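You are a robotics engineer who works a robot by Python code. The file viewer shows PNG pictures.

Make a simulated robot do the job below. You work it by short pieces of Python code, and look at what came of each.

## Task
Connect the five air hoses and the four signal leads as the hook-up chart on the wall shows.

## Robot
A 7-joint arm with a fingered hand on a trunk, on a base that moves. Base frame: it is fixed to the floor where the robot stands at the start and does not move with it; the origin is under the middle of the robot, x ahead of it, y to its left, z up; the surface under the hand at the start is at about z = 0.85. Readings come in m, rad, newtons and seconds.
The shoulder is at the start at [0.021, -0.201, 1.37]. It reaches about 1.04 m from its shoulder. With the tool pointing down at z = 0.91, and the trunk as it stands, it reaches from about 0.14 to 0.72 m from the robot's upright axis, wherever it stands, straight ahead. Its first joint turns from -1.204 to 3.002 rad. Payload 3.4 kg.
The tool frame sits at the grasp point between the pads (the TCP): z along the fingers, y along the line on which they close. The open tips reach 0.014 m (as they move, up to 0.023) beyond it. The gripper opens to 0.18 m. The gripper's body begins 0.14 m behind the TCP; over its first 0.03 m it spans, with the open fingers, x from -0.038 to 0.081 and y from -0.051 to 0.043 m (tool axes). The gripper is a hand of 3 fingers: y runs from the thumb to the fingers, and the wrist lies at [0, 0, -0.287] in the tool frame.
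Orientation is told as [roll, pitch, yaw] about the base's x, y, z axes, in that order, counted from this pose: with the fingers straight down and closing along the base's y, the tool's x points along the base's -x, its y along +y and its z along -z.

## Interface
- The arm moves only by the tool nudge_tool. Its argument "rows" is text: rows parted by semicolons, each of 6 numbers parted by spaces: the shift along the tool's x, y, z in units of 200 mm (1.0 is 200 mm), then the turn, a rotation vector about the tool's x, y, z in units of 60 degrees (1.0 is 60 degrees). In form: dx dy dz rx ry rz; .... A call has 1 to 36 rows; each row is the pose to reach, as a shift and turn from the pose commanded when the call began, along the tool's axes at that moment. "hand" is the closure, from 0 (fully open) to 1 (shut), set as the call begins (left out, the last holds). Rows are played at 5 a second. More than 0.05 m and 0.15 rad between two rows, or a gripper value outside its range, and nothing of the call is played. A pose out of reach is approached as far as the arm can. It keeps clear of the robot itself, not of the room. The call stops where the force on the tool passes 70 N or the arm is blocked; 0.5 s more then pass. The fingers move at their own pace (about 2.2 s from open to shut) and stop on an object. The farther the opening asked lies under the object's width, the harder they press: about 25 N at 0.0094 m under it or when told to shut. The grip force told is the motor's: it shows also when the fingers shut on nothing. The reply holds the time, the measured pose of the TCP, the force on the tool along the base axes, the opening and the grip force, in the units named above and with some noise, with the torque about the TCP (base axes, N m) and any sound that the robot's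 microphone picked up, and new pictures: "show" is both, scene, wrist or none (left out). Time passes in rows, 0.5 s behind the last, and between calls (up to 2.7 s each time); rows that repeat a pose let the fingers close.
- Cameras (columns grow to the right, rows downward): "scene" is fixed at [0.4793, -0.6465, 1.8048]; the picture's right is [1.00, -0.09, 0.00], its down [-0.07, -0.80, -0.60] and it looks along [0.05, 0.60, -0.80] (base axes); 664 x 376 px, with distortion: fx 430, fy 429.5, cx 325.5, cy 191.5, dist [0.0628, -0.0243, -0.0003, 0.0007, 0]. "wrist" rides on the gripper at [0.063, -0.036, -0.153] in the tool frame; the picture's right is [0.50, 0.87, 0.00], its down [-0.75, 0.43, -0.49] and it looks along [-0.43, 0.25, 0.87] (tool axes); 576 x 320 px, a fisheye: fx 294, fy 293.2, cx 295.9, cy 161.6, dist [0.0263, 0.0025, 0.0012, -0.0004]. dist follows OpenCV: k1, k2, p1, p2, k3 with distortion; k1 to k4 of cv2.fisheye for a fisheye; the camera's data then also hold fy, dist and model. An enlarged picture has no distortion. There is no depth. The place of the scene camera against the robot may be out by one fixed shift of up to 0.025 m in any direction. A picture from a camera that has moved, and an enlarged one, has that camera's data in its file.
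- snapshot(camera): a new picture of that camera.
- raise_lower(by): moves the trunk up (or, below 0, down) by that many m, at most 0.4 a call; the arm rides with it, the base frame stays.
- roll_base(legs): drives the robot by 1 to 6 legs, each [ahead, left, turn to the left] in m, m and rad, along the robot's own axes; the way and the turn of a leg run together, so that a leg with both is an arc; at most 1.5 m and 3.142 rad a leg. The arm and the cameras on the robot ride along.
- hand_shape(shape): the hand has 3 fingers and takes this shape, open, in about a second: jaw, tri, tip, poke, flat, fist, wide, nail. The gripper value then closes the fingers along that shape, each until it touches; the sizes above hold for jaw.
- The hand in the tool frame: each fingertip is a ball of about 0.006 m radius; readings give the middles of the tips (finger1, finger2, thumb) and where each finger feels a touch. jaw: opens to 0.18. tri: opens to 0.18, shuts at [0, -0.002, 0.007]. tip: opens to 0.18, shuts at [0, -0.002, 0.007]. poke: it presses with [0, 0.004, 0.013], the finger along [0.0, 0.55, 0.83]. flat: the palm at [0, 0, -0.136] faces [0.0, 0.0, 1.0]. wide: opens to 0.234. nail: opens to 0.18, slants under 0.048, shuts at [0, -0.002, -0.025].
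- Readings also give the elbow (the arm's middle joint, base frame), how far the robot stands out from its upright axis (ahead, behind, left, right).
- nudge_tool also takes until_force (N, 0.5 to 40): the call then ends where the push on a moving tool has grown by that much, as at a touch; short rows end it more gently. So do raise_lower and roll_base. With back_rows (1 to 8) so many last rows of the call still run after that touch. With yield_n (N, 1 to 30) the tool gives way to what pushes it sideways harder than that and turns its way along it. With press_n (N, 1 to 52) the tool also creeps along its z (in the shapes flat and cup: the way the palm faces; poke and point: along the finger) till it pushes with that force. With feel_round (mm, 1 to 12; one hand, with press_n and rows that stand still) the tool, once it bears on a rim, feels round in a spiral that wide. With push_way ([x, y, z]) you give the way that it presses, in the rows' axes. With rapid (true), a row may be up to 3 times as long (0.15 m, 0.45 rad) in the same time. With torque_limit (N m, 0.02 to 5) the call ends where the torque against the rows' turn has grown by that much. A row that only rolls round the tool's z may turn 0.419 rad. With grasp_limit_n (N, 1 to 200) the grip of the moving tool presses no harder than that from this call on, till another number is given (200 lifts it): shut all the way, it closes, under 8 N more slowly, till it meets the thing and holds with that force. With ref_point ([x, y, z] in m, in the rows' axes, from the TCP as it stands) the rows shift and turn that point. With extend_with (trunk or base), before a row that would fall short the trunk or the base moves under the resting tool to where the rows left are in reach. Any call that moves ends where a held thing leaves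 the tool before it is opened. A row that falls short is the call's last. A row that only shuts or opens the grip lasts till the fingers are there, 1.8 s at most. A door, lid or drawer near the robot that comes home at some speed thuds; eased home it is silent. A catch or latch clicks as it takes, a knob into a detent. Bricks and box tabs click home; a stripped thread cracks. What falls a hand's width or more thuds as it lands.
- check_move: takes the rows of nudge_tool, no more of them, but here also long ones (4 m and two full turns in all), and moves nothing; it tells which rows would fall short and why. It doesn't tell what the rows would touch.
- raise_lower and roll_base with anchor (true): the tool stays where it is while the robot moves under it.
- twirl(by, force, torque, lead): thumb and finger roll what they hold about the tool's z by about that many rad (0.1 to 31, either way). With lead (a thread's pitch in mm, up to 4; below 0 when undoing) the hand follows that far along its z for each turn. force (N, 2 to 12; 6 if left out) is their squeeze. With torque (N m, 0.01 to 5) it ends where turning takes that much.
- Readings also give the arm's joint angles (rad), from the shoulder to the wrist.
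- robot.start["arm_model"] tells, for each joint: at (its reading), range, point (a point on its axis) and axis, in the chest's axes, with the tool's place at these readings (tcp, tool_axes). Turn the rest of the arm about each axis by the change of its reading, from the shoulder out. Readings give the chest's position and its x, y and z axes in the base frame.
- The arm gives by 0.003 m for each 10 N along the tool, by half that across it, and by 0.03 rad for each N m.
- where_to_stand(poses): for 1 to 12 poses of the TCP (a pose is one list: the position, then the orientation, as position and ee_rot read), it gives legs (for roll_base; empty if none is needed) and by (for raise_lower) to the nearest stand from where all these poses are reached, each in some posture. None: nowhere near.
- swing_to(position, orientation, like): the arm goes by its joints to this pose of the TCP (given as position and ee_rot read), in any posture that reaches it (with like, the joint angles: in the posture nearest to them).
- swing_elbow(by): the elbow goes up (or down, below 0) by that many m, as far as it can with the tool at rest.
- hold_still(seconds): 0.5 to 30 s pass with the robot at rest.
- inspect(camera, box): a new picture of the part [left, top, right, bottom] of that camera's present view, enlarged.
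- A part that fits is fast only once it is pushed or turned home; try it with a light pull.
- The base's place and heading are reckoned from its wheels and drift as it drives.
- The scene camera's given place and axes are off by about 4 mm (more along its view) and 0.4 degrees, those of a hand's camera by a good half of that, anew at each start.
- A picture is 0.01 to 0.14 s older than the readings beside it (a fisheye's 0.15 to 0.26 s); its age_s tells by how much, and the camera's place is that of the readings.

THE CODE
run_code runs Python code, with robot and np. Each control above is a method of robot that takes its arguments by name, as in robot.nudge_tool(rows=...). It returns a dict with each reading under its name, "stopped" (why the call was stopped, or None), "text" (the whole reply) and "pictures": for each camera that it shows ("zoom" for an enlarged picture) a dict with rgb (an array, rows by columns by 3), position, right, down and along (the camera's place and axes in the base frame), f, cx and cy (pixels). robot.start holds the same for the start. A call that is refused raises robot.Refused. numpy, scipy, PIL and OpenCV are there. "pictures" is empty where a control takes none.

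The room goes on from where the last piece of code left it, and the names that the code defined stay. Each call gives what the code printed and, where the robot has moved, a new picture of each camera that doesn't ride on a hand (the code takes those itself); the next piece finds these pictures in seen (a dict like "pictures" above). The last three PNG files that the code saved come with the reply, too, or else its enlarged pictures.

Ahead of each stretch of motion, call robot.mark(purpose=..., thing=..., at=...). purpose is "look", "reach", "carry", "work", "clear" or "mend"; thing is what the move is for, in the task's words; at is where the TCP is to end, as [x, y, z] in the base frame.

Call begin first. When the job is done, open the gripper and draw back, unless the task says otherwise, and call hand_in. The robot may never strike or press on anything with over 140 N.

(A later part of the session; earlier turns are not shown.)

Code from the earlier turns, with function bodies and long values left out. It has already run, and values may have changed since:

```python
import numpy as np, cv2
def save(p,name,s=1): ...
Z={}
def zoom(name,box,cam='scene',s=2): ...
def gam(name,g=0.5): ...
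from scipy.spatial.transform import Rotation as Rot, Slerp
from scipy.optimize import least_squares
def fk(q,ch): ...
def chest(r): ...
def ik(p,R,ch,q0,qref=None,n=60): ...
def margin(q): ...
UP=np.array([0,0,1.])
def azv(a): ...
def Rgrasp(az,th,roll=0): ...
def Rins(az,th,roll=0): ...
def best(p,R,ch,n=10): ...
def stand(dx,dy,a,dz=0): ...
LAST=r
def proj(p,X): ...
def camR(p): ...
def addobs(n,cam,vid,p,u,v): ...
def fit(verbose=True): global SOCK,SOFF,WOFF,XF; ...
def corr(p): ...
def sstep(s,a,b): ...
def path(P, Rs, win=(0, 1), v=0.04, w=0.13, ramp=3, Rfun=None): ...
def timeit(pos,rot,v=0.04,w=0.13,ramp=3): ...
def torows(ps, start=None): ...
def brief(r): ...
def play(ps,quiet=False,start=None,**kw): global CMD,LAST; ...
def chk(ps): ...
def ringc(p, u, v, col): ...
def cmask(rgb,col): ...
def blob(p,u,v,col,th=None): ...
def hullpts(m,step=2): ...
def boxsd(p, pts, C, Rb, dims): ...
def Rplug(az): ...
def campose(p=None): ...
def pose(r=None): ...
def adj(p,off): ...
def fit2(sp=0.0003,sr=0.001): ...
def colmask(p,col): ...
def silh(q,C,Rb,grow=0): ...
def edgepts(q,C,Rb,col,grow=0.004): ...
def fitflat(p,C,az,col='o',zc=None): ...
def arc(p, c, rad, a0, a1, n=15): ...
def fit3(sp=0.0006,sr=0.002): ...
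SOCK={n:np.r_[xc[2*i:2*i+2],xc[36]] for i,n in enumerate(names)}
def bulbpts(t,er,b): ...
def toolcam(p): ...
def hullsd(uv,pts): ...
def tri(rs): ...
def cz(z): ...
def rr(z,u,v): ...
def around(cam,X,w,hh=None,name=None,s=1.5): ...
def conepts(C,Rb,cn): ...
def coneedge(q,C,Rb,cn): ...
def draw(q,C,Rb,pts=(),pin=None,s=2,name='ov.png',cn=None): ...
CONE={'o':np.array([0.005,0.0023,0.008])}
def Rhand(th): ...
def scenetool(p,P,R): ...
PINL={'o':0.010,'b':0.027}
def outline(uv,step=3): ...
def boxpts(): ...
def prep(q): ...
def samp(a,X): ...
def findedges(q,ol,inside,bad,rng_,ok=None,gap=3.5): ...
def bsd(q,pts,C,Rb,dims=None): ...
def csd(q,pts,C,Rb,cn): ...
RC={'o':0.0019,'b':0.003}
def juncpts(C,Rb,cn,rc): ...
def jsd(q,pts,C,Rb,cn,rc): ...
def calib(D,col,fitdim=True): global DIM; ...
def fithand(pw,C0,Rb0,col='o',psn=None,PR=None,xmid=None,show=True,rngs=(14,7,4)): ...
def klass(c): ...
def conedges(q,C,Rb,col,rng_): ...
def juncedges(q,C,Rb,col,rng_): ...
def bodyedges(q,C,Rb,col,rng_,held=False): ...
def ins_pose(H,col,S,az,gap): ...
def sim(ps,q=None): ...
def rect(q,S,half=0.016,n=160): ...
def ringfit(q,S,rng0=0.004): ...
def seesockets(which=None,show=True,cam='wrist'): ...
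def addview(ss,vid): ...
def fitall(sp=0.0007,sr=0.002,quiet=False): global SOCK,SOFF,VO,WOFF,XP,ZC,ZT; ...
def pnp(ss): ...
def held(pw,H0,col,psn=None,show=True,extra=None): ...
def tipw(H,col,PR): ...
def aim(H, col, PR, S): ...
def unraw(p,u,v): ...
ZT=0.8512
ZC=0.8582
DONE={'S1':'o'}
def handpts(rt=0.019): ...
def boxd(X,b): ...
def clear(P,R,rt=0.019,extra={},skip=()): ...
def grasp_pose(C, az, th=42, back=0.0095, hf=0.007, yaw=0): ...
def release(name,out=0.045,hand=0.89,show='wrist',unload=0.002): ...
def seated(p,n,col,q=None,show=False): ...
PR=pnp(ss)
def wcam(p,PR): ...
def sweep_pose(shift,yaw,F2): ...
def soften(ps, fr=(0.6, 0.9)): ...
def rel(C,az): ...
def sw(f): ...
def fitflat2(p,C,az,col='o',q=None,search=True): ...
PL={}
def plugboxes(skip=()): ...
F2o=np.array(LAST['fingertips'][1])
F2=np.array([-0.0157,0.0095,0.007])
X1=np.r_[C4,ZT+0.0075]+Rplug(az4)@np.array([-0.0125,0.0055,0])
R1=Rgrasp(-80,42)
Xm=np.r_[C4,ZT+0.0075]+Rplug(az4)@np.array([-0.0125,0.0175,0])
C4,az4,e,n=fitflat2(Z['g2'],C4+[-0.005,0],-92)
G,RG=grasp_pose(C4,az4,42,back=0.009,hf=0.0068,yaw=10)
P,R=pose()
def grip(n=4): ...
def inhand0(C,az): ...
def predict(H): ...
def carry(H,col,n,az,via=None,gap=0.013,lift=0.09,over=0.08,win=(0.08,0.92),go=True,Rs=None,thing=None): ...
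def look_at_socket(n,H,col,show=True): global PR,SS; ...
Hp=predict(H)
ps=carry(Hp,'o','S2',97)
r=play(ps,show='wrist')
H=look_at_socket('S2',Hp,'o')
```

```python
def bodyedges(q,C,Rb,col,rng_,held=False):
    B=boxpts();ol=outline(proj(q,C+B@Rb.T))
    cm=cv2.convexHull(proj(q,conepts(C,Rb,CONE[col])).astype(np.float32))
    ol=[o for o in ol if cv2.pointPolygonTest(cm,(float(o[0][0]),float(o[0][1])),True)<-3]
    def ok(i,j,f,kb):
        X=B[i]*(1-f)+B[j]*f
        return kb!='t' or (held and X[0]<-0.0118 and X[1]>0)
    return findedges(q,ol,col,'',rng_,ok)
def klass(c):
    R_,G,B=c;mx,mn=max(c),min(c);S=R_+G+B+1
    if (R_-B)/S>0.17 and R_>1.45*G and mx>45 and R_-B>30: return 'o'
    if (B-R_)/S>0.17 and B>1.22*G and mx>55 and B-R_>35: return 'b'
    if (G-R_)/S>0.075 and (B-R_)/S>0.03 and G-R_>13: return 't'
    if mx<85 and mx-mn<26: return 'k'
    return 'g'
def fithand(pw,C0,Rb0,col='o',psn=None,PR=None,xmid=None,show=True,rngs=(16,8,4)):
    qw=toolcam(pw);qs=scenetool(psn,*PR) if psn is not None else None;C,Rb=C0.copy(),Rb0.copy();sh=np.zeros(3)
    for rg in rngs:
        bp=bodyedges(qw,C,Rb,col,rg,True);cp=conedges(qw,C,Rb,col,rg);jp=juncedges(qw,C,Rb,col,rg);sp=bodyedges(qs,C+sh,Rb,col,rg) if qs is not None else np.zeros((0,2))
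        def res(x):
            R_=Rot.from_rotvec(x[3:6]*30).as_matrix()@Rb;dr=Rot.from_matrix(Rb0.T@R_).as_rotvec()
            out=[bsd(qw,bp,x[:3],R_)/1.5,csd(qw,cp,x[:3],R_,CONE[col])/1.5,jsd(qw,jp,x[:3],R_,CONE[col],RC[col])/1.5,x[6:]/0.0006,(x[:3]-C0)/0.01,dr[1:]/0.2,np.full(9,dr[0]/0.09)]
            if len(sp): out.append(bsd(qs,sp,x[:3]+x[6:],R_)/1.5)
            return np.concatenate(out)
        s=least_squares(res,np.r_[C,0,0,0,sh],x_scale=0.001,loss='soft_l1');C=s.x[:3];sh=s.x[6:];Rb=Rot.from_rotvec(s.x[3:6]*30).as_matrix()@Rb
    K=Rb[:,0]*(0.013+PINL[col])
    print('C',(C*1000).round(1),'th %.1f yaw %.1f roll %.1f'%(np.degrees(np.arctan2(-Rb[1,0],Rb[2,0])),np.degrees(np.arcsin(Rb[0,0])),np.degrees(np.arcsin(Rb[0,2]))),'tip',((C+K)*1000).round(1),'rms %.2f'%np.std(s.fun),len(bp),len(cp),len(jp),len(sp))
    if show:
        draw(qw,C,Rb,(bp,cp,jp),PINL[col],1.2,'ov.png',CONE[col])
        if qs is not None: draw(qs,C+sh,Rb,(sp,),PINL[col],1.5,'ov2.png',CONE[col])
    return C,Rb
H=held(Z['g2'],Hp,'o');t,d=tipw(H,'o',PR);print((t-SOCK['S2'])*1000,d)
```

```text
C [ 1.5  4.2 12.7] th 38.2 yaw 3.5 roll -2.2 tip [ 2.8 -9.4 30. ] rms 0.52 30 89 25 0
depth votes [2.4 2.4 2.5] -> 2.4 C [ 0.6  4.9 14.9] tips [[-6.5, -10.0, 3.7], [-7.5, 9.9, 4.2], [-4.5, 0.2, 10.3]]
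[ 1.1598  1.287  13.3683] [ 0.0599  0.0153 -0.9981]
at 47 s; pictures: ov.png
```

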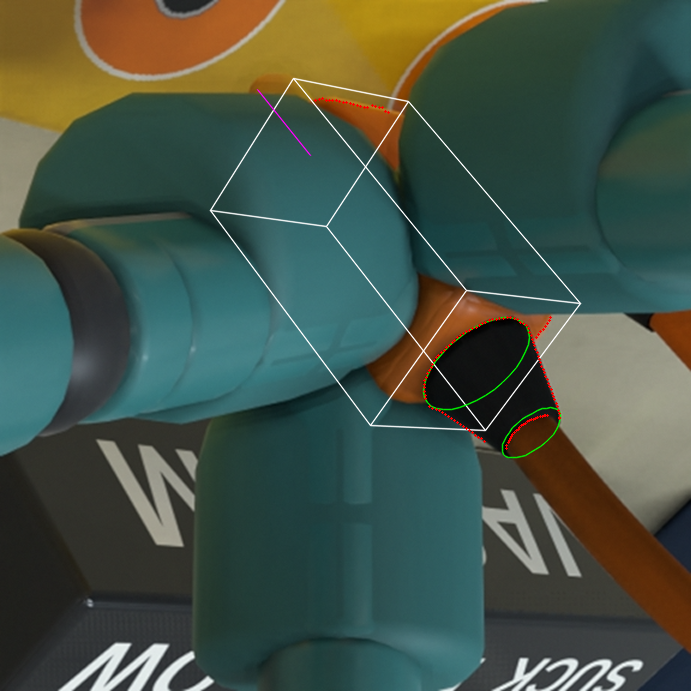

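```python
def enter(n,H,col,depth=0.0045,fix=np.zeros(3)):
    global AIM,VIRT
    Pa,Ra,gap=aim(H,col,PR,SOCK[n]+fix);AIM=(Pa,Ra)
    zs=[gap-0.003,min(gap-0.006,0.005),0.0015,-0.0015]+list(np.linspace(-0.0015,-depth,1+max(1,int(np.ceil((depth-0.0015)/0.004))))[1:])
    robot.mark(purpose='work',thing='plug into '+n,at=(Pa-UP*PINL[col]).round(4).tolist())
    f0=np.array(LAST['force']);r=play([(Pa+UP*z,Ra) for z in zs],start=PR,quiet=True,show='wrist');VIRT=(Pa+UP*zs[-1],Ra)
    print('enter: force',r['force'],'was',f0,'heard',r.get('heard'),'stopped',r['stopped']);return r
def state(n,H,col,show=False):
    global PR
    zoom('g2',[255,100,345,190],'wrist',1.0);PR=pnp(seesockets(show=False));H=held(Z['g2'],H,col,show=show);t,d=tipw(H,col,PR);print('tip-'+n,((t-SOCK[n])*1000).round(1),'dir',d.round(3));return H,(t-SOCK[n])[2]
def press(n,col,over=0.0105,pull=0.0022,home=None):
    global VIRT
    Pa,Ra=AIM;z0=VIRT[0][2]-Pa[2];zh=-(home or PINL[col]+0.0004)
    zs=list(np.linspace(z0,zh-over,1+int(np.ceil((z0-zh+over)/0.004)))[1:])+[zh-over,zh-over*0.55,zh-0.001,zh+pull,zh+pull]
    r=play([(Pa+UP*z,Ra) for z in zs],start=VIRT,quiet=True,show='wrist');VIRT=(Pa+UP*zs[-1],Ra)
    print('press+pull: force',r['force'],r.get('mean force'),'heard',r.get('heard'),'stopped',r['stopped'],'grip',r['gripper_force']);return r
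r=enter('S2',H,'o',fix=np.array([0.0006,0.0003,0]));H3,dz=state('S2',H,'o')
if dz<-0.003 and r['force'][2]<3.5:
    r=press('S2','o');H3,dz=state('S2',H3,'o')
```

```text
enter: force [0.1, -0.7, 3.9] was [-0.5  0.2 -0.1] heard None stopped None
g2 6.26 times; it has an f, cx and cy of its own 1841.8 261.5 395.6 (576, 576, 3)
pnp [ 1.   0.2 -0.5 -0.6  2.1  0.7] rms 0.34 ['SUCK', 'LOW', 'S2', 'S3', 'S4', 'FLIP', 'JAM'] dP [-0.8  0.5  1.2]
C [ 1.7  4.1 11.7] th 38.1 yaw 4.1 roll 3.2 tip [ 3.3 -9.5 29. ] rms 0.78 15 96 25 0
depth votes [2.4 3.9 3.4] -> 3.3 C [ 0.5  5.  14.7] tips [[-6.2, -9.7, 4.6], [-7.4, 10.1, 3.2], [-4.3, 1.1, 10.2]]
tip-S2 [ 0.6 -0.7 -1.8] dir [-0.012  0.002 -1.   ]
at 48 s; pictures: scene, g2.png
```

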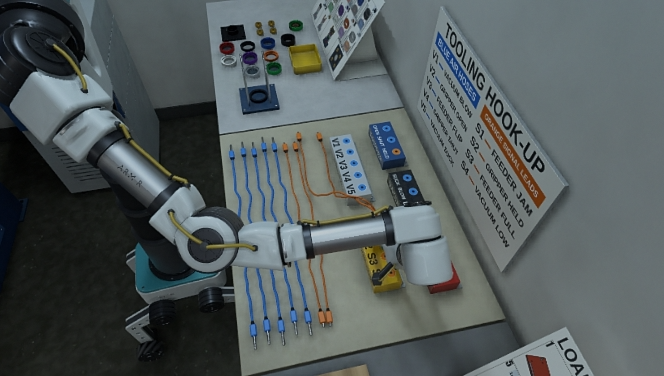

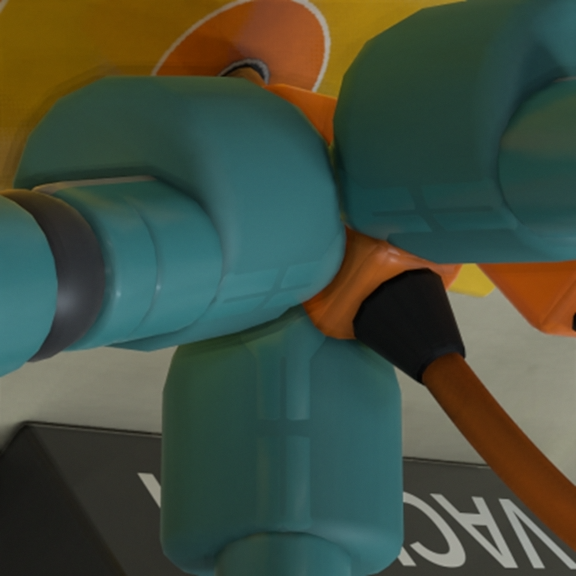

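```python
zoom('g3',[275,95,310,130],'wrist',1.2);gam('g3.png',0.7)
```

```text
g3 7.31 times; it has an f, cx and cy of its own 2148.7 313.2 652.1 (576, 576, 3)
at 48 s; pictures: g3.png
```

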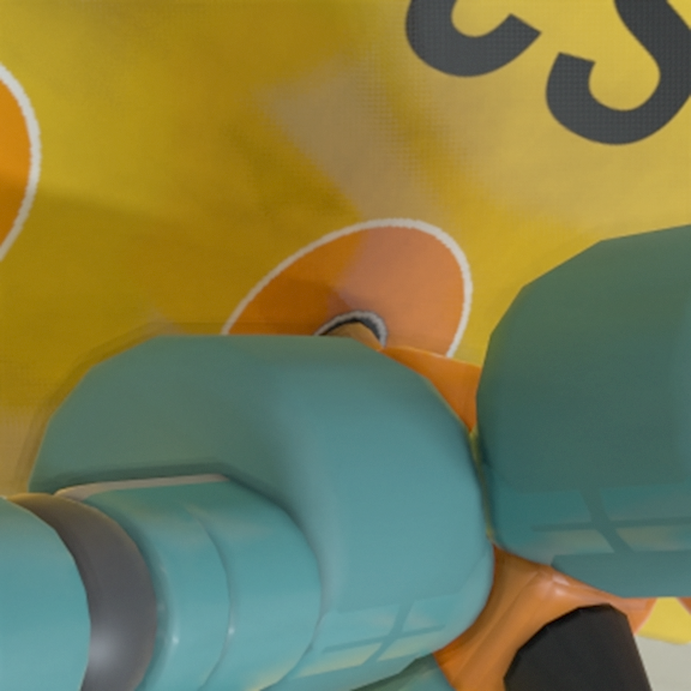

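```python
r=press('S2','o');H3,dz=state('S2',H3,'o')
```

```text
press+pull: force [-0.2, 0.1, -2.7] None heard snap stopped None grip 15.7
g2 6.26 times; it has an f, cx and cy of its own 1841.8 261.5 395.6 (576, 576, 3)
pnp [ 0.4 -0.1  0.8 -1.   2.3  0.5] rms 0.37 ['V5', 'SUCK', 'LOW', 'S3', 'S4', 'FLIP', 'JAM'] dP [-0.1  1.1  0. ]
C [ 2.1  4.9 12.8] th 40.1 yaw 5.5 roll 2.5 tip [ 4.2 -9.2 29.6] rms 0.37 8 94 25 0
depth votes [2.4 5.1 1.6] -> 2.7 C [ 1.1  5.7 15.2] tips [[-6.4, -9.0, 4.0], [-8.7, 10.7, 4.0], [-4.0, 1.5, 11.2]]
tip-S2 [-0.4 -0.6 -9.4] dir [-0.031 -0.038 -0.999]
at 50 s; pictures: scene, g2.png
```

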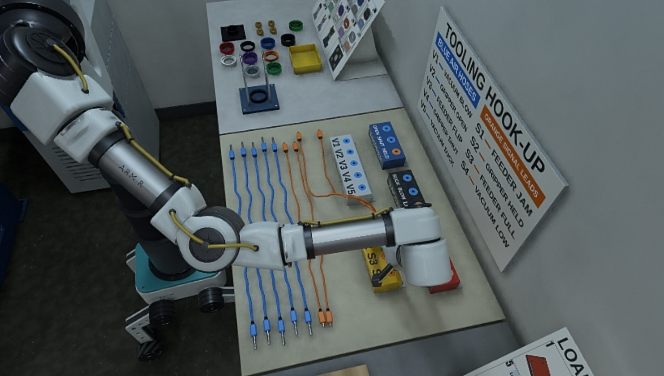

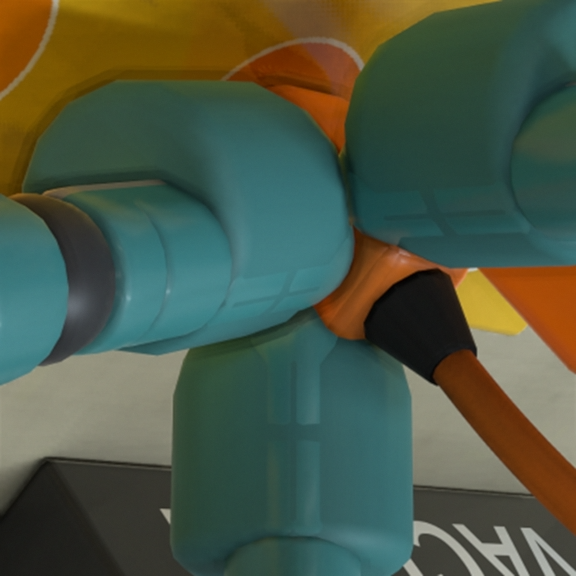

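```python
DONE['S2']='o'
r=release('S2');around('wrist',SOCK['S2']+UP*0.012,90,name='g2',s=1);ss=seesockets(show=False);addview(ss,'v8');PR=pnp(ss);seated(Z['g2'],'S2','o',wcam(Z['g2'],PR))
p=around('scene',[0.54,-0.26,ZC],70,name='h2',s=1.5)
for k in ('O2n','O1n','B5n'):
    C,az,e,n=fitflat2(p,*PL[k]);PL[k]=(C,az,PL[k][2]);print(k,C,az,e,n)
F1=np.array([0.0157,0.0095,0.007])
mid=(PL['O2n'][0]+PL['O1n'][0])/2;Xg=np.r_[mid,ZT+0.0075]-azv(-86)*0.03
RG=Rgrasp(-103,42);G=Xg-RG@F1;print(clear(G,RG,0.019,plugboxes()),clear(G+[0.016,0,0],RG),clear(G+[0.016,0,0],Rgrasp(-112,42)),(proj(corr(p),Xg)+.5)*1.5)
```

```text
time: 52.7 | position: [0.6904, -0.1581, 0.9764] | ee_rot: [0.666, -0.061, 0.176] | force: [0.2, 0.1, -0.1] | torque: [0.02, -0.01, 0.01] | width: 0.0199 | gripper_force: 0.1 | fingertips: [[0.0135, 0.009, 0.0077], [-0.014, 0.0083, 0.0075], [-0.0002, -0.0161, 0.0067]] | joint angles: [0.798, 0.829, -0.36, 1.051, 1.52, -1.773, -1.623] | joints allow a turn about the tool's z of: [4.712, -1.222]
  n 7 err [-0.3964  0.7005  1.7394] [ 0.0651 -0.0231 -0.0388] stopped None
pnp [-0.2  0.7  0.9 -0.2  0.6 -1.1] rms 0.23 ['LOW', 'S1', 'S2', 'S3', 'S4', 'FLIP', 'JAM'] dP [0.9 0.8 0.1]
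S2 gap under plug mm 0.6 xy [ 0.5 -0. ] edge pts 131
O2n [ 0.5403 -0.2835] -87.52917778044993 0.31 88
O1n [ 0.5241 -0.2828] -83.35249972458902 0.91 88
B5n [ 0.4922 -0.2785] -83.78232309938373 0.41 84
(np.float64(8.2), 'O2n') (np.float64(9.6), 'S') (np.float64(2.7), 'S') [[430.3841 250.6291]]
at 53 s; pictures: scene, g2.png, h2.png
```

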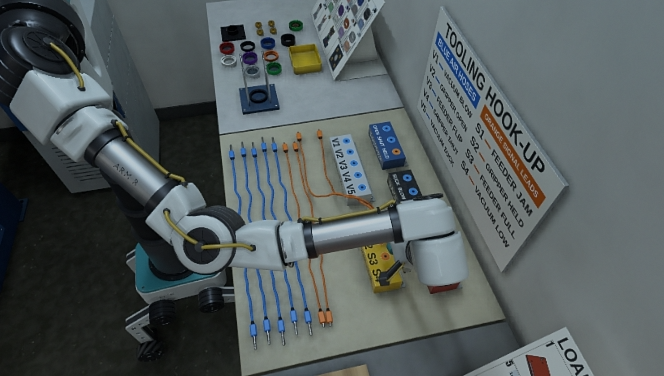

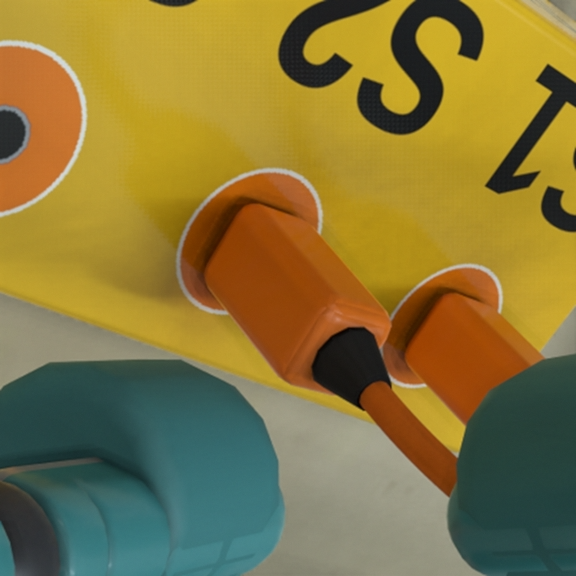

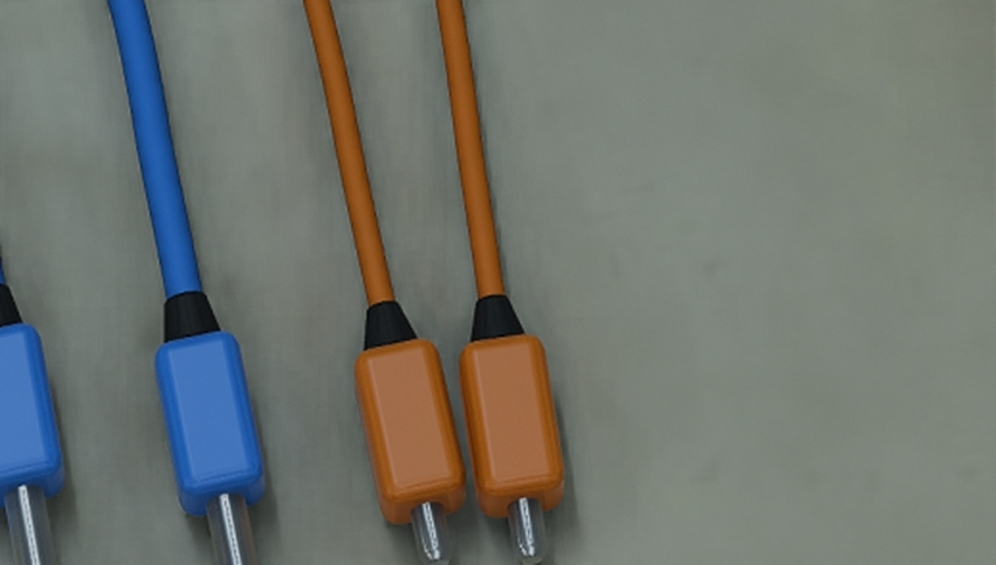

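```python
Xg=np.r_[mid,ZT+0.0078]-azv(-85.5)*0.028;RG=Rgrasp(-100,42);G=Xg-RG@F1
p0,Ra=pose();ps=path([p0,p0+[-0.03,-0.07,0.03],G+[0,0,0.12],G+[0,0,0.06],G+UP*0.002],[Ra,RG],win=(0,0.85),v=0.035,w=0.12,ramp=3)
ps=soften(ps,(0.8,))+[(G+np.array([d,0,0]),RG) for d in (0.002,0.007,0.012,0.015)]
print(min(clear(*x,0.019,plugboxes()) for x in ps));chk(ps)
```

```text
(np.float64(7.5), 'O1n')
22 every row is in reach
fingertips at the last pose, as now bent (base frame): [[0.547, -0.257, 0.859], [0.574, -0.262, 0.86], [0.558, -0.275, 0.877]]
at 53 s; pictures: scene
```

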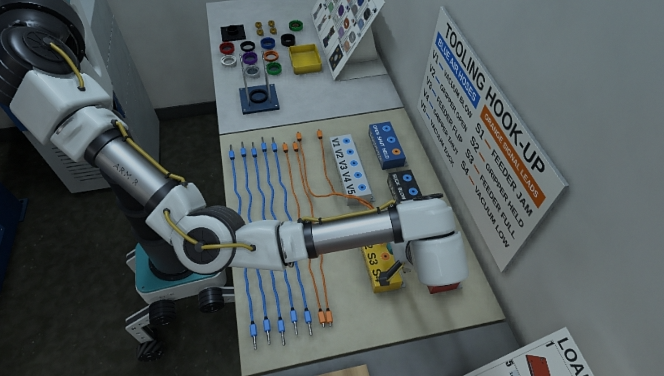

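```python
robot.mark(purpose='reach',thing='signal lead plug',at=ps[-1][0].round(4).tolist())
r=play(ps,start=PR,hand=0.865,show='wrist')
zoom('g2',[225,65,375,215],'wrist',1.2);around('scene',pose()[0],70,name='h2',s=1.5);
```

```text
time: 58.1 | position: [0.5596, -0.2591, 0.8704] | ee_rot: [-0.836, 0.002, -0.17] | force: [-0.6, 0.0, -1.1] | torque: [0.02, 0.01, 0.02] | width: 0.0246 | gripper_force: 0.1 | fingertips: [[0.0163, 0.0099, 0.0075], [-0.0157, 0.0096, 0.0071], [-0.0004, -0.0197, 0.0072]] | joint angles: [0.826, 0.901, -1.407, 1.627, 0.719, -1.946, -0.438] | joints allow a turn about the tool's z of: [3.491, -2.793]
  n 22 err [-1.9891 -0.3684 -0.6876] [0.1612 0.0541 0.3528] stopped None
g2 3.63 times; it has an f, cx and cy of its own 1068.1 271.4 373.7 (576, 576, 3)
at 58 s; pictures: scene, g2.png, h2.png
```

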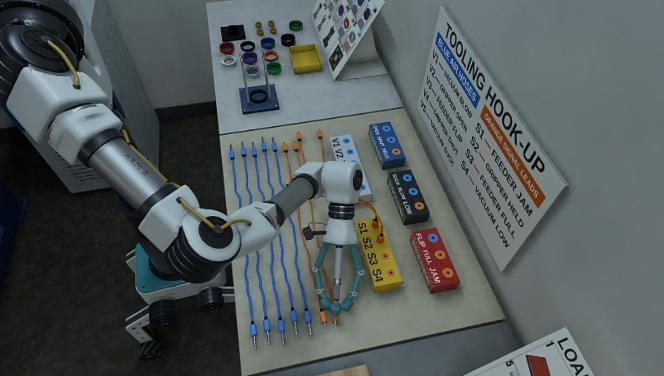

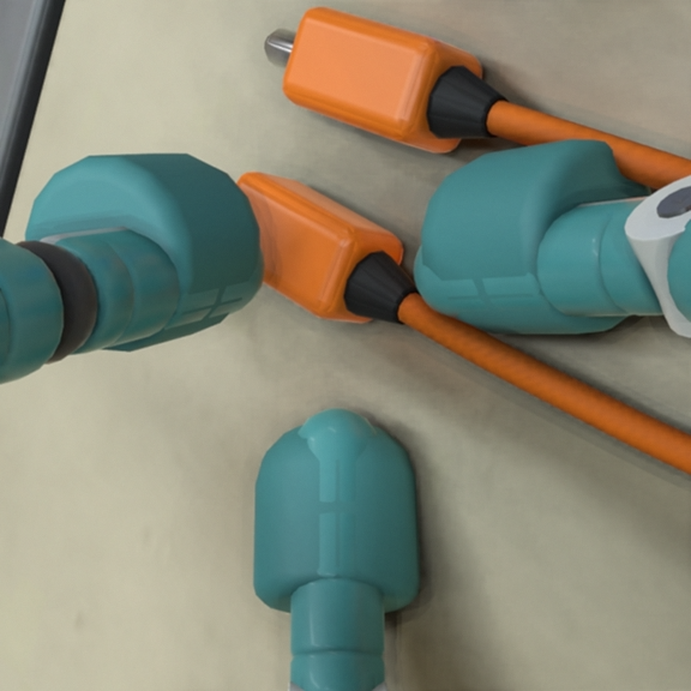

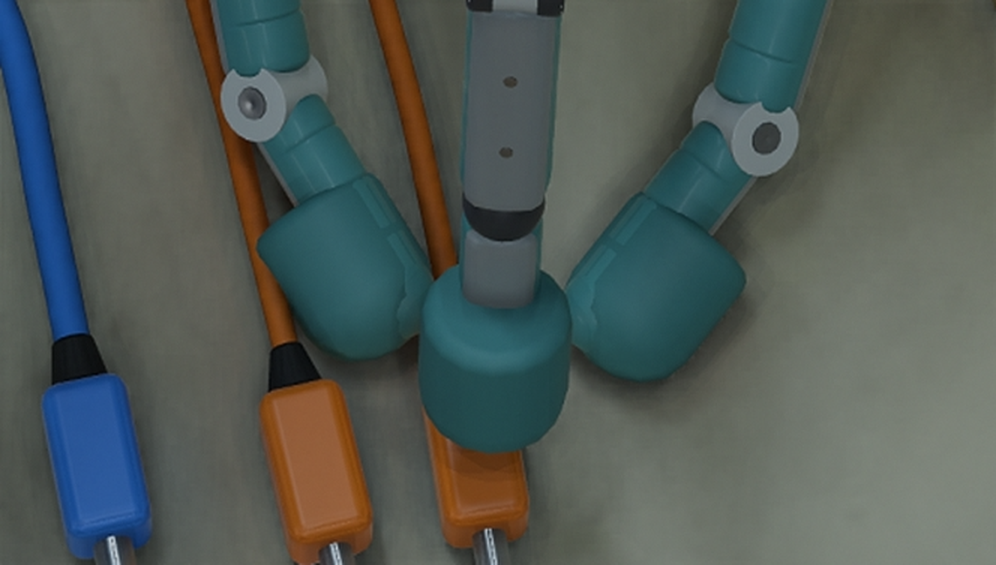

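```python
C,az,e,n=fitflat2(Z['g2'],PL['O2n'][0]+[0.013,0],-85);print(C,az,e,n,rel(C,az))
P,R=pose();X0=P+R@np.array(LAST['fingertips'][0]);Cn=C+[0.013,0.0005];G,RG=grasp_pose(Cn,az,back=0.013,hf=0.0072)
def atF1(X,a): R=Rgrasp(a,42);return np.r_[X[:2],ZT+0.0072]-R@F1,R
X1=X0+[0.013,0,0];Xe=G+RG@F1
ps=[atF1(X0+[0.004,0,0],-98),atF1(X0+[0.0095,0,0],-94),atF1(X1,-90),atF1(X1*0.3+Xe*0.7+[0,0.009,0],-86),atF1(Xe+[-0.0005,0.005,0],az),(G,RG)]
print([clear(*x,0.019,plugboxes(['O2n'])) for x in ps])
robot.mark(purpose='reach',thing='signal lead plug',at=G.round(4).tolist())
r=play(ps,show='wrist')
zoom('g2',[235,85,365,215],'wrist',1.0)
C,az,e,n=fitflat2(Z['g2'],Cn,az);print(C,az,e,n,rel(C,az))
```

```text
[ 0.5518 -0.2818] -87.22679072173261 0.54 89 [[-26.5  -8.2   6.5]
 [-19.8  23.1   7. ]
 [ -3.8   3.9  28.6]]
[(np.float64(13.8), 'S'), (np.float64(12.3), 'S'), (np.float64(13.1), 'S'), (np.float64(17.0), 'O1n'), (np.float64(9.8), 'O1n'), (np.float64(6.7), 'O1n')]
time: 59.9 | position: [0.5643, -0.2705, 0.8694] | ee_rot: [-0.837, 0.002, 0.046] | force: [0.3, 0.4, -0.5] | torque: [0.02, 0.0, 0.0] | width: 0.0246 | gripper_force: 0.0 | fingertips: [[0.0163, 0.0099, 0.0075], [-0.0157, 0.0096, 0.0071], [-0.0004, -0.0197, 0.0072]] | joint angles: [0.808, 0.983, -1.471, 1.742, 0.588, -1.852, -0.541] | joints allow a turn about the tool's z of: [4.712, -2.618]
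  n 6 err [ 0.3808 -1.6536 -0.6346] [-0.0535  0.0412 -0.2091] stopped None
g2 4.27 times; it has an f, cx and cy of its own 1255.4 269.0 340.8 (576, 576, 3)
[ 0.5662 -0.2807] -80.50219933789727 0.7 150 [[-12.7 -16.1   5.9]
 [ -8.9  15.7   6.4]
 [  8.8  -1.8  28.1]]
at 60 s; pictures: scene, g2.png
```

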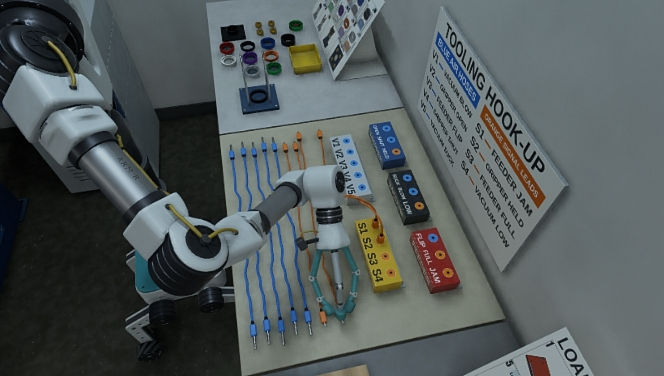

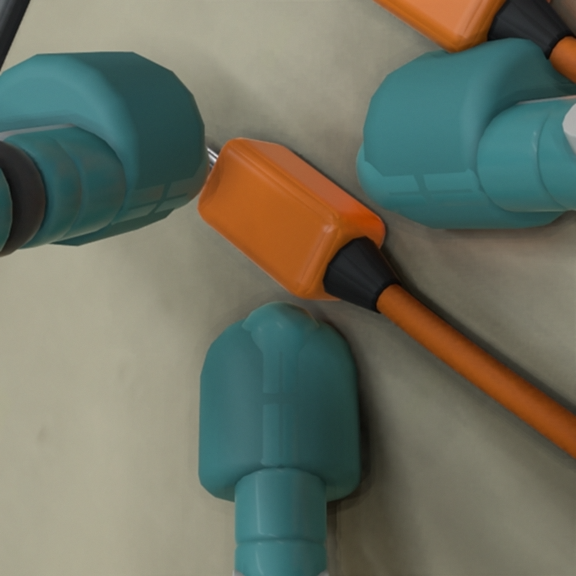

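```python
def align_grip(C,az,col,yaw=2,back=0.0092):
    G,RG=grasp_pose(C,az,42,back=back,hf=0.0068,yaw=yaw);P,R=pose();d=G-P;ang=np.degrees(Rot.from_matrix(RG@R.T).magnitude())
    print('align',(d*1000).round(1),round(ang,1))
    if np.linalg.norm(d)>0.0018 or ang>3.5:
        r=play(path([P,G],[R,RG],v=0.008,w=0.1,ramp=2),quiet=True)
    S0=pose();r=play([S0]*4,hand=1.0,grasp_limit_n=16,start=S0,show='wrist',quiet=True);print('grip',r['gripper_force'],r['width'],r['force'],r.get('touch'))
    zoom('g2',[255,100,345,190],'wrist',1.0);return held(Z['g2'],inhand0(C,az),col,show=False)
H=align_grip(C,az,'o');PL.pop('O2n')
ok=LAST['gripper_force']>10 and all(t is not None for t in LAST['touch'])
def do_carry(H,col,n,az,label,**kw):
    Hp=predict(H);ps=carry(Hp,col,n,az,**kw);t=robot.check_move(rows=torows(ps)[0])['text']
    if 'every row' not in t: print(t);raise Exception('reach')
    robot.mark(purpose='carry',thing=label+' to '+n,at=(ps[-1][0]-UP*(0.013+PINL[col])).round(4).tolist())
    r=play(ps,show='wrist');save(r['pictures']['wrist'],'w.png',1.5)
    return look_at_socket(n,Hp,col)
if ok: H=do_carry(H,'o','S3',97,'signal lead plug')
```

```text
align [ 0.3 -1.6  0.2] 8.9
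grip 16.2 0.0072 [-0.3, 0.3, 0.8] [[0.0074, 0.0038, 0.0069], [-0.0069, 0.0034, 0.0063], [0.0009, 0.0015, 0.0083]]
g2 6.26 times; it has an f, cx and cy of its own 1841.8 261.5 395.6 (576, 576, 3)
C [ 1.2  3.1 13.1] th 39.2 yaw -0.9 roll -1.5 tip [  0.9 -10.8  30.2] rms 0.48 28 53 25 0
depth votes [2.4 1.4 3. ] -> 2.4 C [ 0.4  3.7 15.3] tips [[-6.7, -10.9, 5.1], [-7.3, 10.2, 4.9], [-6.5, -0.2, 9.9]]
17 min clearance (np.float64(25.4), 'S') end (np.float64(25.4), 'S')
time: 67.7 | position: [0.6912, -0.1739, 0.9375] | ee_rot: [0.627, 0.017, 0.09] | force: [0.3, -0.3, 0.3] | torque: [-0.06, 0.0, 0.04] | width: 0.0046 | gripper_force: 16.2 | fingertips: [[0.0095, 0.0051, 0.007], [-0.0098, 0.0049, 0.0066], [0.0005, 0.0002, 0.0053]] | touch: [[0.0067, 0.0053, 0.0072], [-0.0074, 0.0049, 0.0075], [-0.0004, 0.0031, 0.0074]] | joint angles: [1.023, 0.956, -0.983, 0.935, 1.873, -1.522, -1.627] | joints allow a turn about the tool's z of: [4.712, -1.222]
  n 17 err [-0.0899 -0.4414  1.4494] [-0.2662  0.0999 -0.2201] stopped None
g2 6.26 times; it has an f, cx and cy of its own 1841.8 261.5 395.6 (576, 576, 3)
pnp [-0.5  0.3  0.3 -1.5  0.9 -0.5] rms 0.24 ['BLOW', 'LOW', 'S3', 'S4', 'FLIP', 'FULL'] dP [ 0.7  0.1 -0. ]
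C [ 1.   4.2 14.3] th 38.2 yaw -0.9 roll -1.1 tip [ 0.6 -9.4 31.6] rms 0.59 26 77 21 0
depth votes [2.4 3.2 2.1] -> 2.5 C [ 0.1  4.9 16.5] tips [[-7.7, -9.4, 5.5], [-7.6, 9.9, 6.3], [-5.9, -0.5, 10.6]]
tip-S3 [ 1. -1. 13.] dir [ 0.003 -0.039 -0.999]
at 68 s; pictures: scene, w.png, g2.png, ov.png
```

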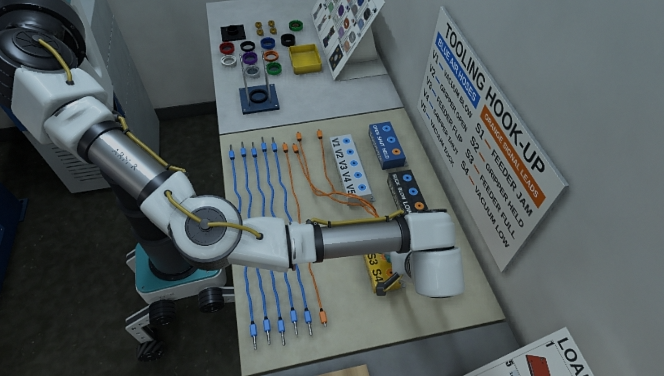

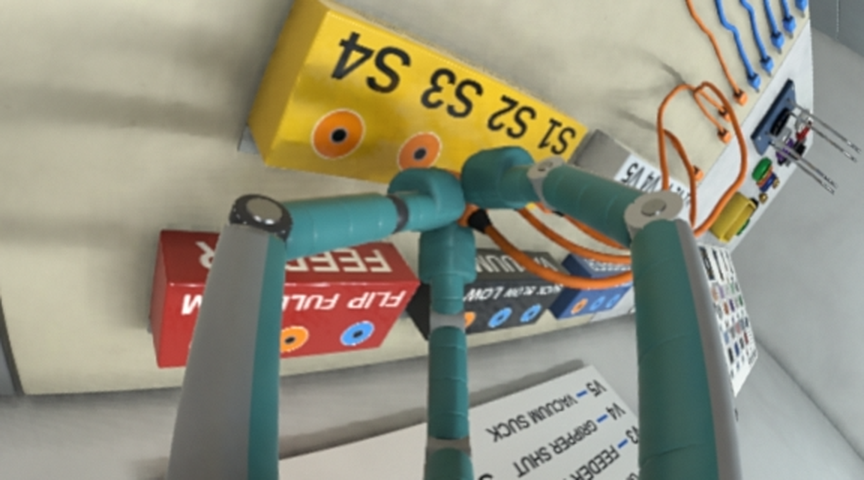

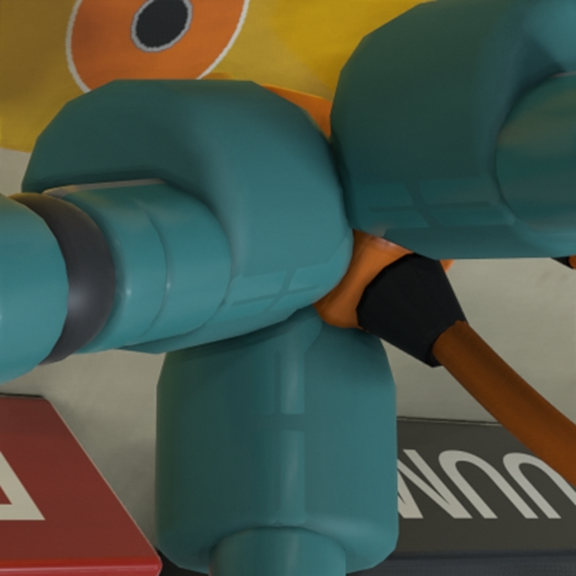

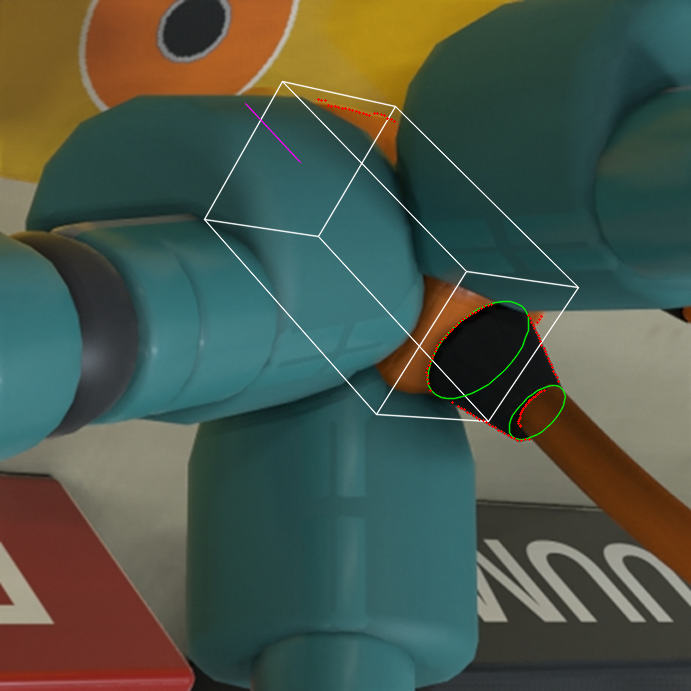

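```python
def plug_in(n,H,col,**kw):
    r=enter(n,H,col,**kw);H3,dz=state(n,H,col)
    if dz<-0.0012 and r['force'][2]<5.5:
        r=press(n,col);H3,dz=state(n,H3,col)
        good=r.get('heard') is not None and dz<-PINL[col]+0.001 and r['force'][2]<-1.2
        if good: DONE[n]=col
        return H3,good
    return H3,False
H3,good=plug_in('S3',H,'o');print(good)
if good:
    r=release('S3');around('wrist',SOCK['S3']+UP*0.012,90,name='g2',s=1);ss=seesockets(show=False);addview(ss,'v9');PR=pnp(ss);seated(Z['g2'],'S3','o',wcam(Z['g2'],PR))
    p=around('scene',[0.5,-0.27,ZC],70,name='h2',s=1.5)
    for k in ('O1n','B5n'):
        C,az,e,n=fitflat2(p,*PL[k]);PL[k]=(C,az,PL[k][2]);print(k,C,az,e,n)
```

```text
enter: force [1.4, -0.2, 3.0] was [ 0.3 -0.3  0.3] heard None stopped None
g2 6.26 times; it has an f, cx and cy of its own 1841.8 261.5 395.6 (576, 576, 3)
pnp [ 0.2  0.  -0.5 -0.5  0.8 -1.8] rms 0.20 ['BLOW', 'LOW', 'S3', 'S4', 'FLIP', 'FULL'] dP [-0.2 -0.2  0.5]
C [ 0.5  4.8 14.7] th 38.1 yaw -2.9 roll -1.0 tip [-0.6 -8.8 32. ] rms 0.49 15 77 24 0
depth votes [2.4 3.7 1.7] -> 2.4 C [-0.3  5.5 16.8] tips [[-8.0, -9.6, 6.2], [-7.8, 10.5, 6.0], [-7.0, 0.0, 10.8]]
tip-S3 [ 0.5  1.1 -2. ] dir [ 0.033  0.005 -0.999]
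press+pull: force [0.5, -0.4, -5.7] None heard snap stopped None grip 16.2
g2 6.26 times; it has an f, cx and cy of its own 1841.8 261.5 395.6 (576, 576, 3)
pnp [ 0.  -0.6  0.4 -3.3 -0.6  1.9] rms 0.35 ['BLOW', 'LOW', 'S3', 'S4', 'FLIP', 'FULL'] dP [ 0.1  0.3 -0.3]
C [ 1.6  4.3 12.7] th 41.1 yaw 0.4 roll -0.8 tip [  1.7 -10.2  29.3] rms 0.47 3 76 26 0
depth votes [2.4 3.7 3.4] -> 3.3 C [ 0.4  5.3 15.7] tips [[-7.4, -10.0, 5.1], [-7.4, 10.3, 5.8], [-5.7, 0.4, 10.2]]
tip-S3 [-1.3 -1.5 -8.9] dir [-0.021 -0.049 -0.999]
True
time: 73.0 | position: [0.6938, -0.2028, 0.9779] | ee_rot: [0.667, 0.018, 0.1] | force: [0.1, 0.7, -0.4] | torque: [0.06, -0.03, -0.01] | width: 0.0196 | gripper_force: 0.0 | fingertips: [[0.0134, 0.0082, 0.0078], [-0.0141, 0.0086, 0.0072], [-0.0004, -0.0161, 0.0068]] | joint angles: [1.103, 0.948, -0.96, 0.806, 1.883, -1.646, -1.696] | joints allow a turn about the tool's z of: [4.712, -1.222]
  n 7 err [-0.607   1.1234  2.005 ] [ 0.0729 -0.0839 -0.0612] stopped None
pnp [ 0.4 -0.1  1.  -0.5  0.7 -0.9] rms 0.27 ['S2', 'S3', 'S4', 'FLIP', 'FULL'] dP [ 0.1  1.1 -0.3]
S3 gap under plug mm 0.8 xy [-0.4  0. ] edge pts 139
O1n [ 0.5271 -0.2829] -82.71656617874969 1.05 86
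B5n [ 0.4922 -0.2785] -83.74452718448204 0.39 84
at 73 s; pictures: scene, g2.png, h2.png
```

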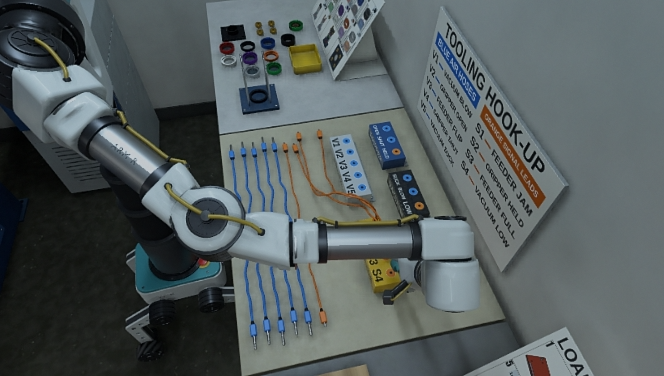

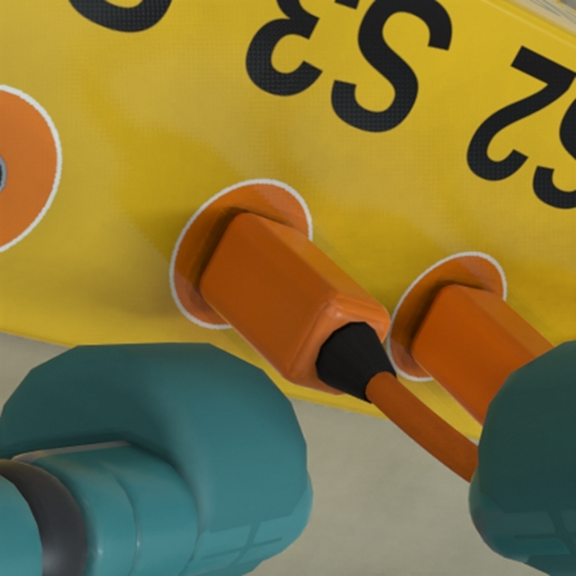

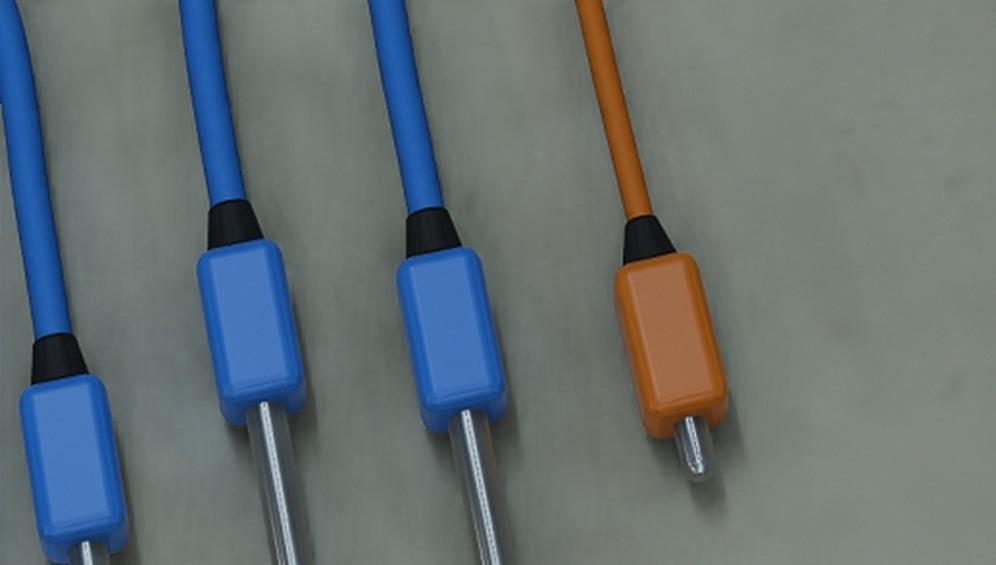

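```python
def behind(key,side=0.0015,yaw=0,th=42):
    C,az,col=PL[key];lat=np.cross(UP,azv(az))
    for b in np.arange(0.019,0.05,0.002):
        G,RG=grasp_pose(C+(lat*side)[:2],az,th,back=b,hf=0.0075,yaw=yaw)
        if clear(G,RG,0.019,plugboxes([key]))[0]>3: break
    print('descend',round(b*1000),'mm behind',clear(G,RG,0.019,plugboxes([key])));return G,RG
def travel(key,label,via=None,Rs=None,win=(0,0.85),up=0.04,start=None,**kw):
    G,RG=behind(key,**kw);p0,Ra=start or pose()
    ps=path([p0,p0+UP*up+(G-p0)*[0.25,0.25,0]]+(via or [])+[G+[0,0,0.13],G+[0,0,0.06],G],[Ra]+(Rs or [])+[RG],win=win,v=0.04,w=0.135,ramp=3)
    ps=soften(ps,(0.8,));cl=[clear(*x,0.019,plugboxes([key])) for x in ps];print(len(ps),'min clearance',min(cl));t=robot.check_move(rows=torows(ps,start)[0])['text']
    if 'every row' not in t or min(cl)[0]<1: print(t);raise Exception('path')
    robot.mark(purpose='reach',thing=label,at=G.round(4).tolist())
    r=play(ps,start=start,hand=0.865,show='wrist',quiet=True);print(r['force'],r.get('touch'),r['joint angles'],r['stopped'])
    return see_plug(key)
def see_plug(key):
    zoom('g1',[225,65,375,215],'wrist',1.0);C,az,e,n=fitflat2(Z['g1'],*PL[key]);print('moved',((C-PL[key][0])*1000).round(1),'az',round(az,1),'rms',e,n,rel(C,az).tolist())
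    PL[key]=(C,az,PL[key][2]);return e<1.3 and n>40
def slide_grip(key,side=0.001,yaw=0,back=0.0088,hf=0.0066):
    C,az,col=PL[key];lat=np.cross(UP,azv(az));G,RG=grasp_pose(C+(lat*side)[:2],az,42,back=back,hf=hf,yaw=yaw);P,R=pose();d=G-P;al=(d@azv(az))*azv(az)
    ps=path([P,P+(d-al)+al*0.15,G-al*0.4,G],[R,RG],win=(0,0.7),v=0.007,w=0.1,ramp=2)
    robot.mark(purpose='reach',thing='signal lead plug' if col=='o' else 'air hose plug',at=G.round(4).tolist())
    r=play(ps,quiet=True,show='wrist');zoom('g1',[235,85,365,215],'wrist',1.0);C2,az2,e,n=fitflat2(Z['g1'],C,az,col);T=rel(C2,az2);print('flank',T.tolist(),'az',round(az2,1),e,n,r.get('touch'))
    m=(T[0]+T[1])/2
    if not(-11.8<m[0]<-6 and abs(m[1])<3.2 and m[2]<8.7 and abs(T[0,0]-T[1,0])<5.5): PL[key]=(C2,az2,col);print('needs a correction');return None
    return close_on(key,C2,az2)
def close_on(key,C,az):
    col=PL[key][2];S0=pose();r=play([S0]*4,hand=1.0,grasp_limit_n=16,start=S0,show='wrist',quiet=True);print('grip',r['gripper_force'],r['width'],r['force'],r.get('touch'))
    zoom('g2',[255,100,345,190],'wrist',1.0);H=held(Z['g2'],inhand0(C,az),col,show=False)
    if r['gripper_force']>8 and r.get('touch') and all(t is not None for t in r['touch']): PL.pop(key);return H
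press.__defaults__=(0.0105,0.0016,None)
if travel('O1n','signal lead plug',start=PR):
    H=slide_grip('O1n')
    if H is not None: H=do_carry(H,'o','S4',72,'signal lead plug')
```

```text
descend 23 mm behind (np.float64(3.6), 'B5n')
16 min clearance (np.float64(3.6), 'B5n')
[0.1, -0.8, 0.5] None [0.757, 1.061, -1.503, 1.923, 0.522, -1.871, -0.496] None
g1 3.63 times; it has an f, cx and cy of its own 1068.1 271.4 373.7 (576, 576, 3)
moved [0.3 0.1] az -82.1 rms 0.57 96 [[-19.8, -15.3, 8.8], [-20.5, 16.2, 9.3], [-1.7, -0.2, 29.5]]
g1 4.27 times; it has an f, cx and cy of its own 1255.4 269.0 340.8 (576, 576, 3)
flank [[-8.9, -13.3, 5.5], [-10.5, 18.1, 7.2], [8.6, 2.2, 27.5]] az -82.8 0.67 133 None
grip 14.7 0.0056 [-0.2, -2.0, 2.0] [[0.0065, 0.0038, 0.008], [-0.0079, 0.0058, 0.0073], [0.0006, -0.0017, 0.0096]]
g2 6.26 times; it has an f, cx and cy of its own 1841.8 261.5 395.6 (576, 576, 3)
C [ 1.  2. 12.] th 41.9 yaw -0.6 roll 0.9 tip [  0.7 -12.7  28.4] rms 0.44 26 75 25 0
depth votes [2.4 2.6 3.6] -> 3.1 C [-0.1  2.9 14.8] tips [[-6.4, -11.0, 4.3], [-7.1, 10.6, 3.6], [-2.5, 0.4, 10.0]]
18 min clearance (np.float64(24.7), 'S') end (np.float64(24.7), 'S')
time: 85.4 | position: [0.6899, -0.2167, 0.9336] | ee_rot: [0.68, 0.012, -0.297] | force: [1.0, 0.1, -0.3] | torque: [-0.04, 0.04, 0.02] | width: 0.004 | gripper_force: 16.1 | fingertips: [[0.01, 0.0048, 0.0075], [-0.0102, 0.0055, 0.0074], [0.0005, -0.0002, 0.0051]] | touch: [[0.0064, 0.0048, 0.0075], [-0.0078, 0.0059, 0.0073], [-0.0001, 0.0031, 0.0074]] | joint angles: [0.852, 1.166, -0.955, 1.159, 2.021, -1.206, -1.354] | joints allow a turn about the tool's z of: [4.538, -1.571]
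  n 18 err [ 0.5753  1.279  -0.7765] [ 0.0345 -0.0413 -0.0286] stopped None
g2 6.26 times; it has an f, cx and cy of its own 1841.8 261.5 395.6 (576, 576, 3)
pnp [-0.8  0.2 -0.8  0.8  2.1  0. ] rms 0.41 ['V5', 'BLOW', 'LOW', 'S1', 'S2', 'S3', 'S4', 'FLIP', 'FULL', 'JAM'] dP [-0.3 -0.8  0.2]
C [ 0.5  5.  14.2] th 37.5 yaw -1.1 roll 1.1 tip [ 0.1 -8.4 31.7] rms 0.39 15 89 24 0
depth votes [2.4 2.5 0.8] -> 1.6 C [-0.   5.4 15.6] tips [[-6.3, -9.8, 5.6], [-6.4, 10.4, 4.8], [-4.9, -0.2, 10.9]]
tip-S4 [ 0.9  2.1 12.3] dir [ 0.016  0.024 -1.   ]
at 85 s; pictures: scene, w.png, g2.png, ov.png
```

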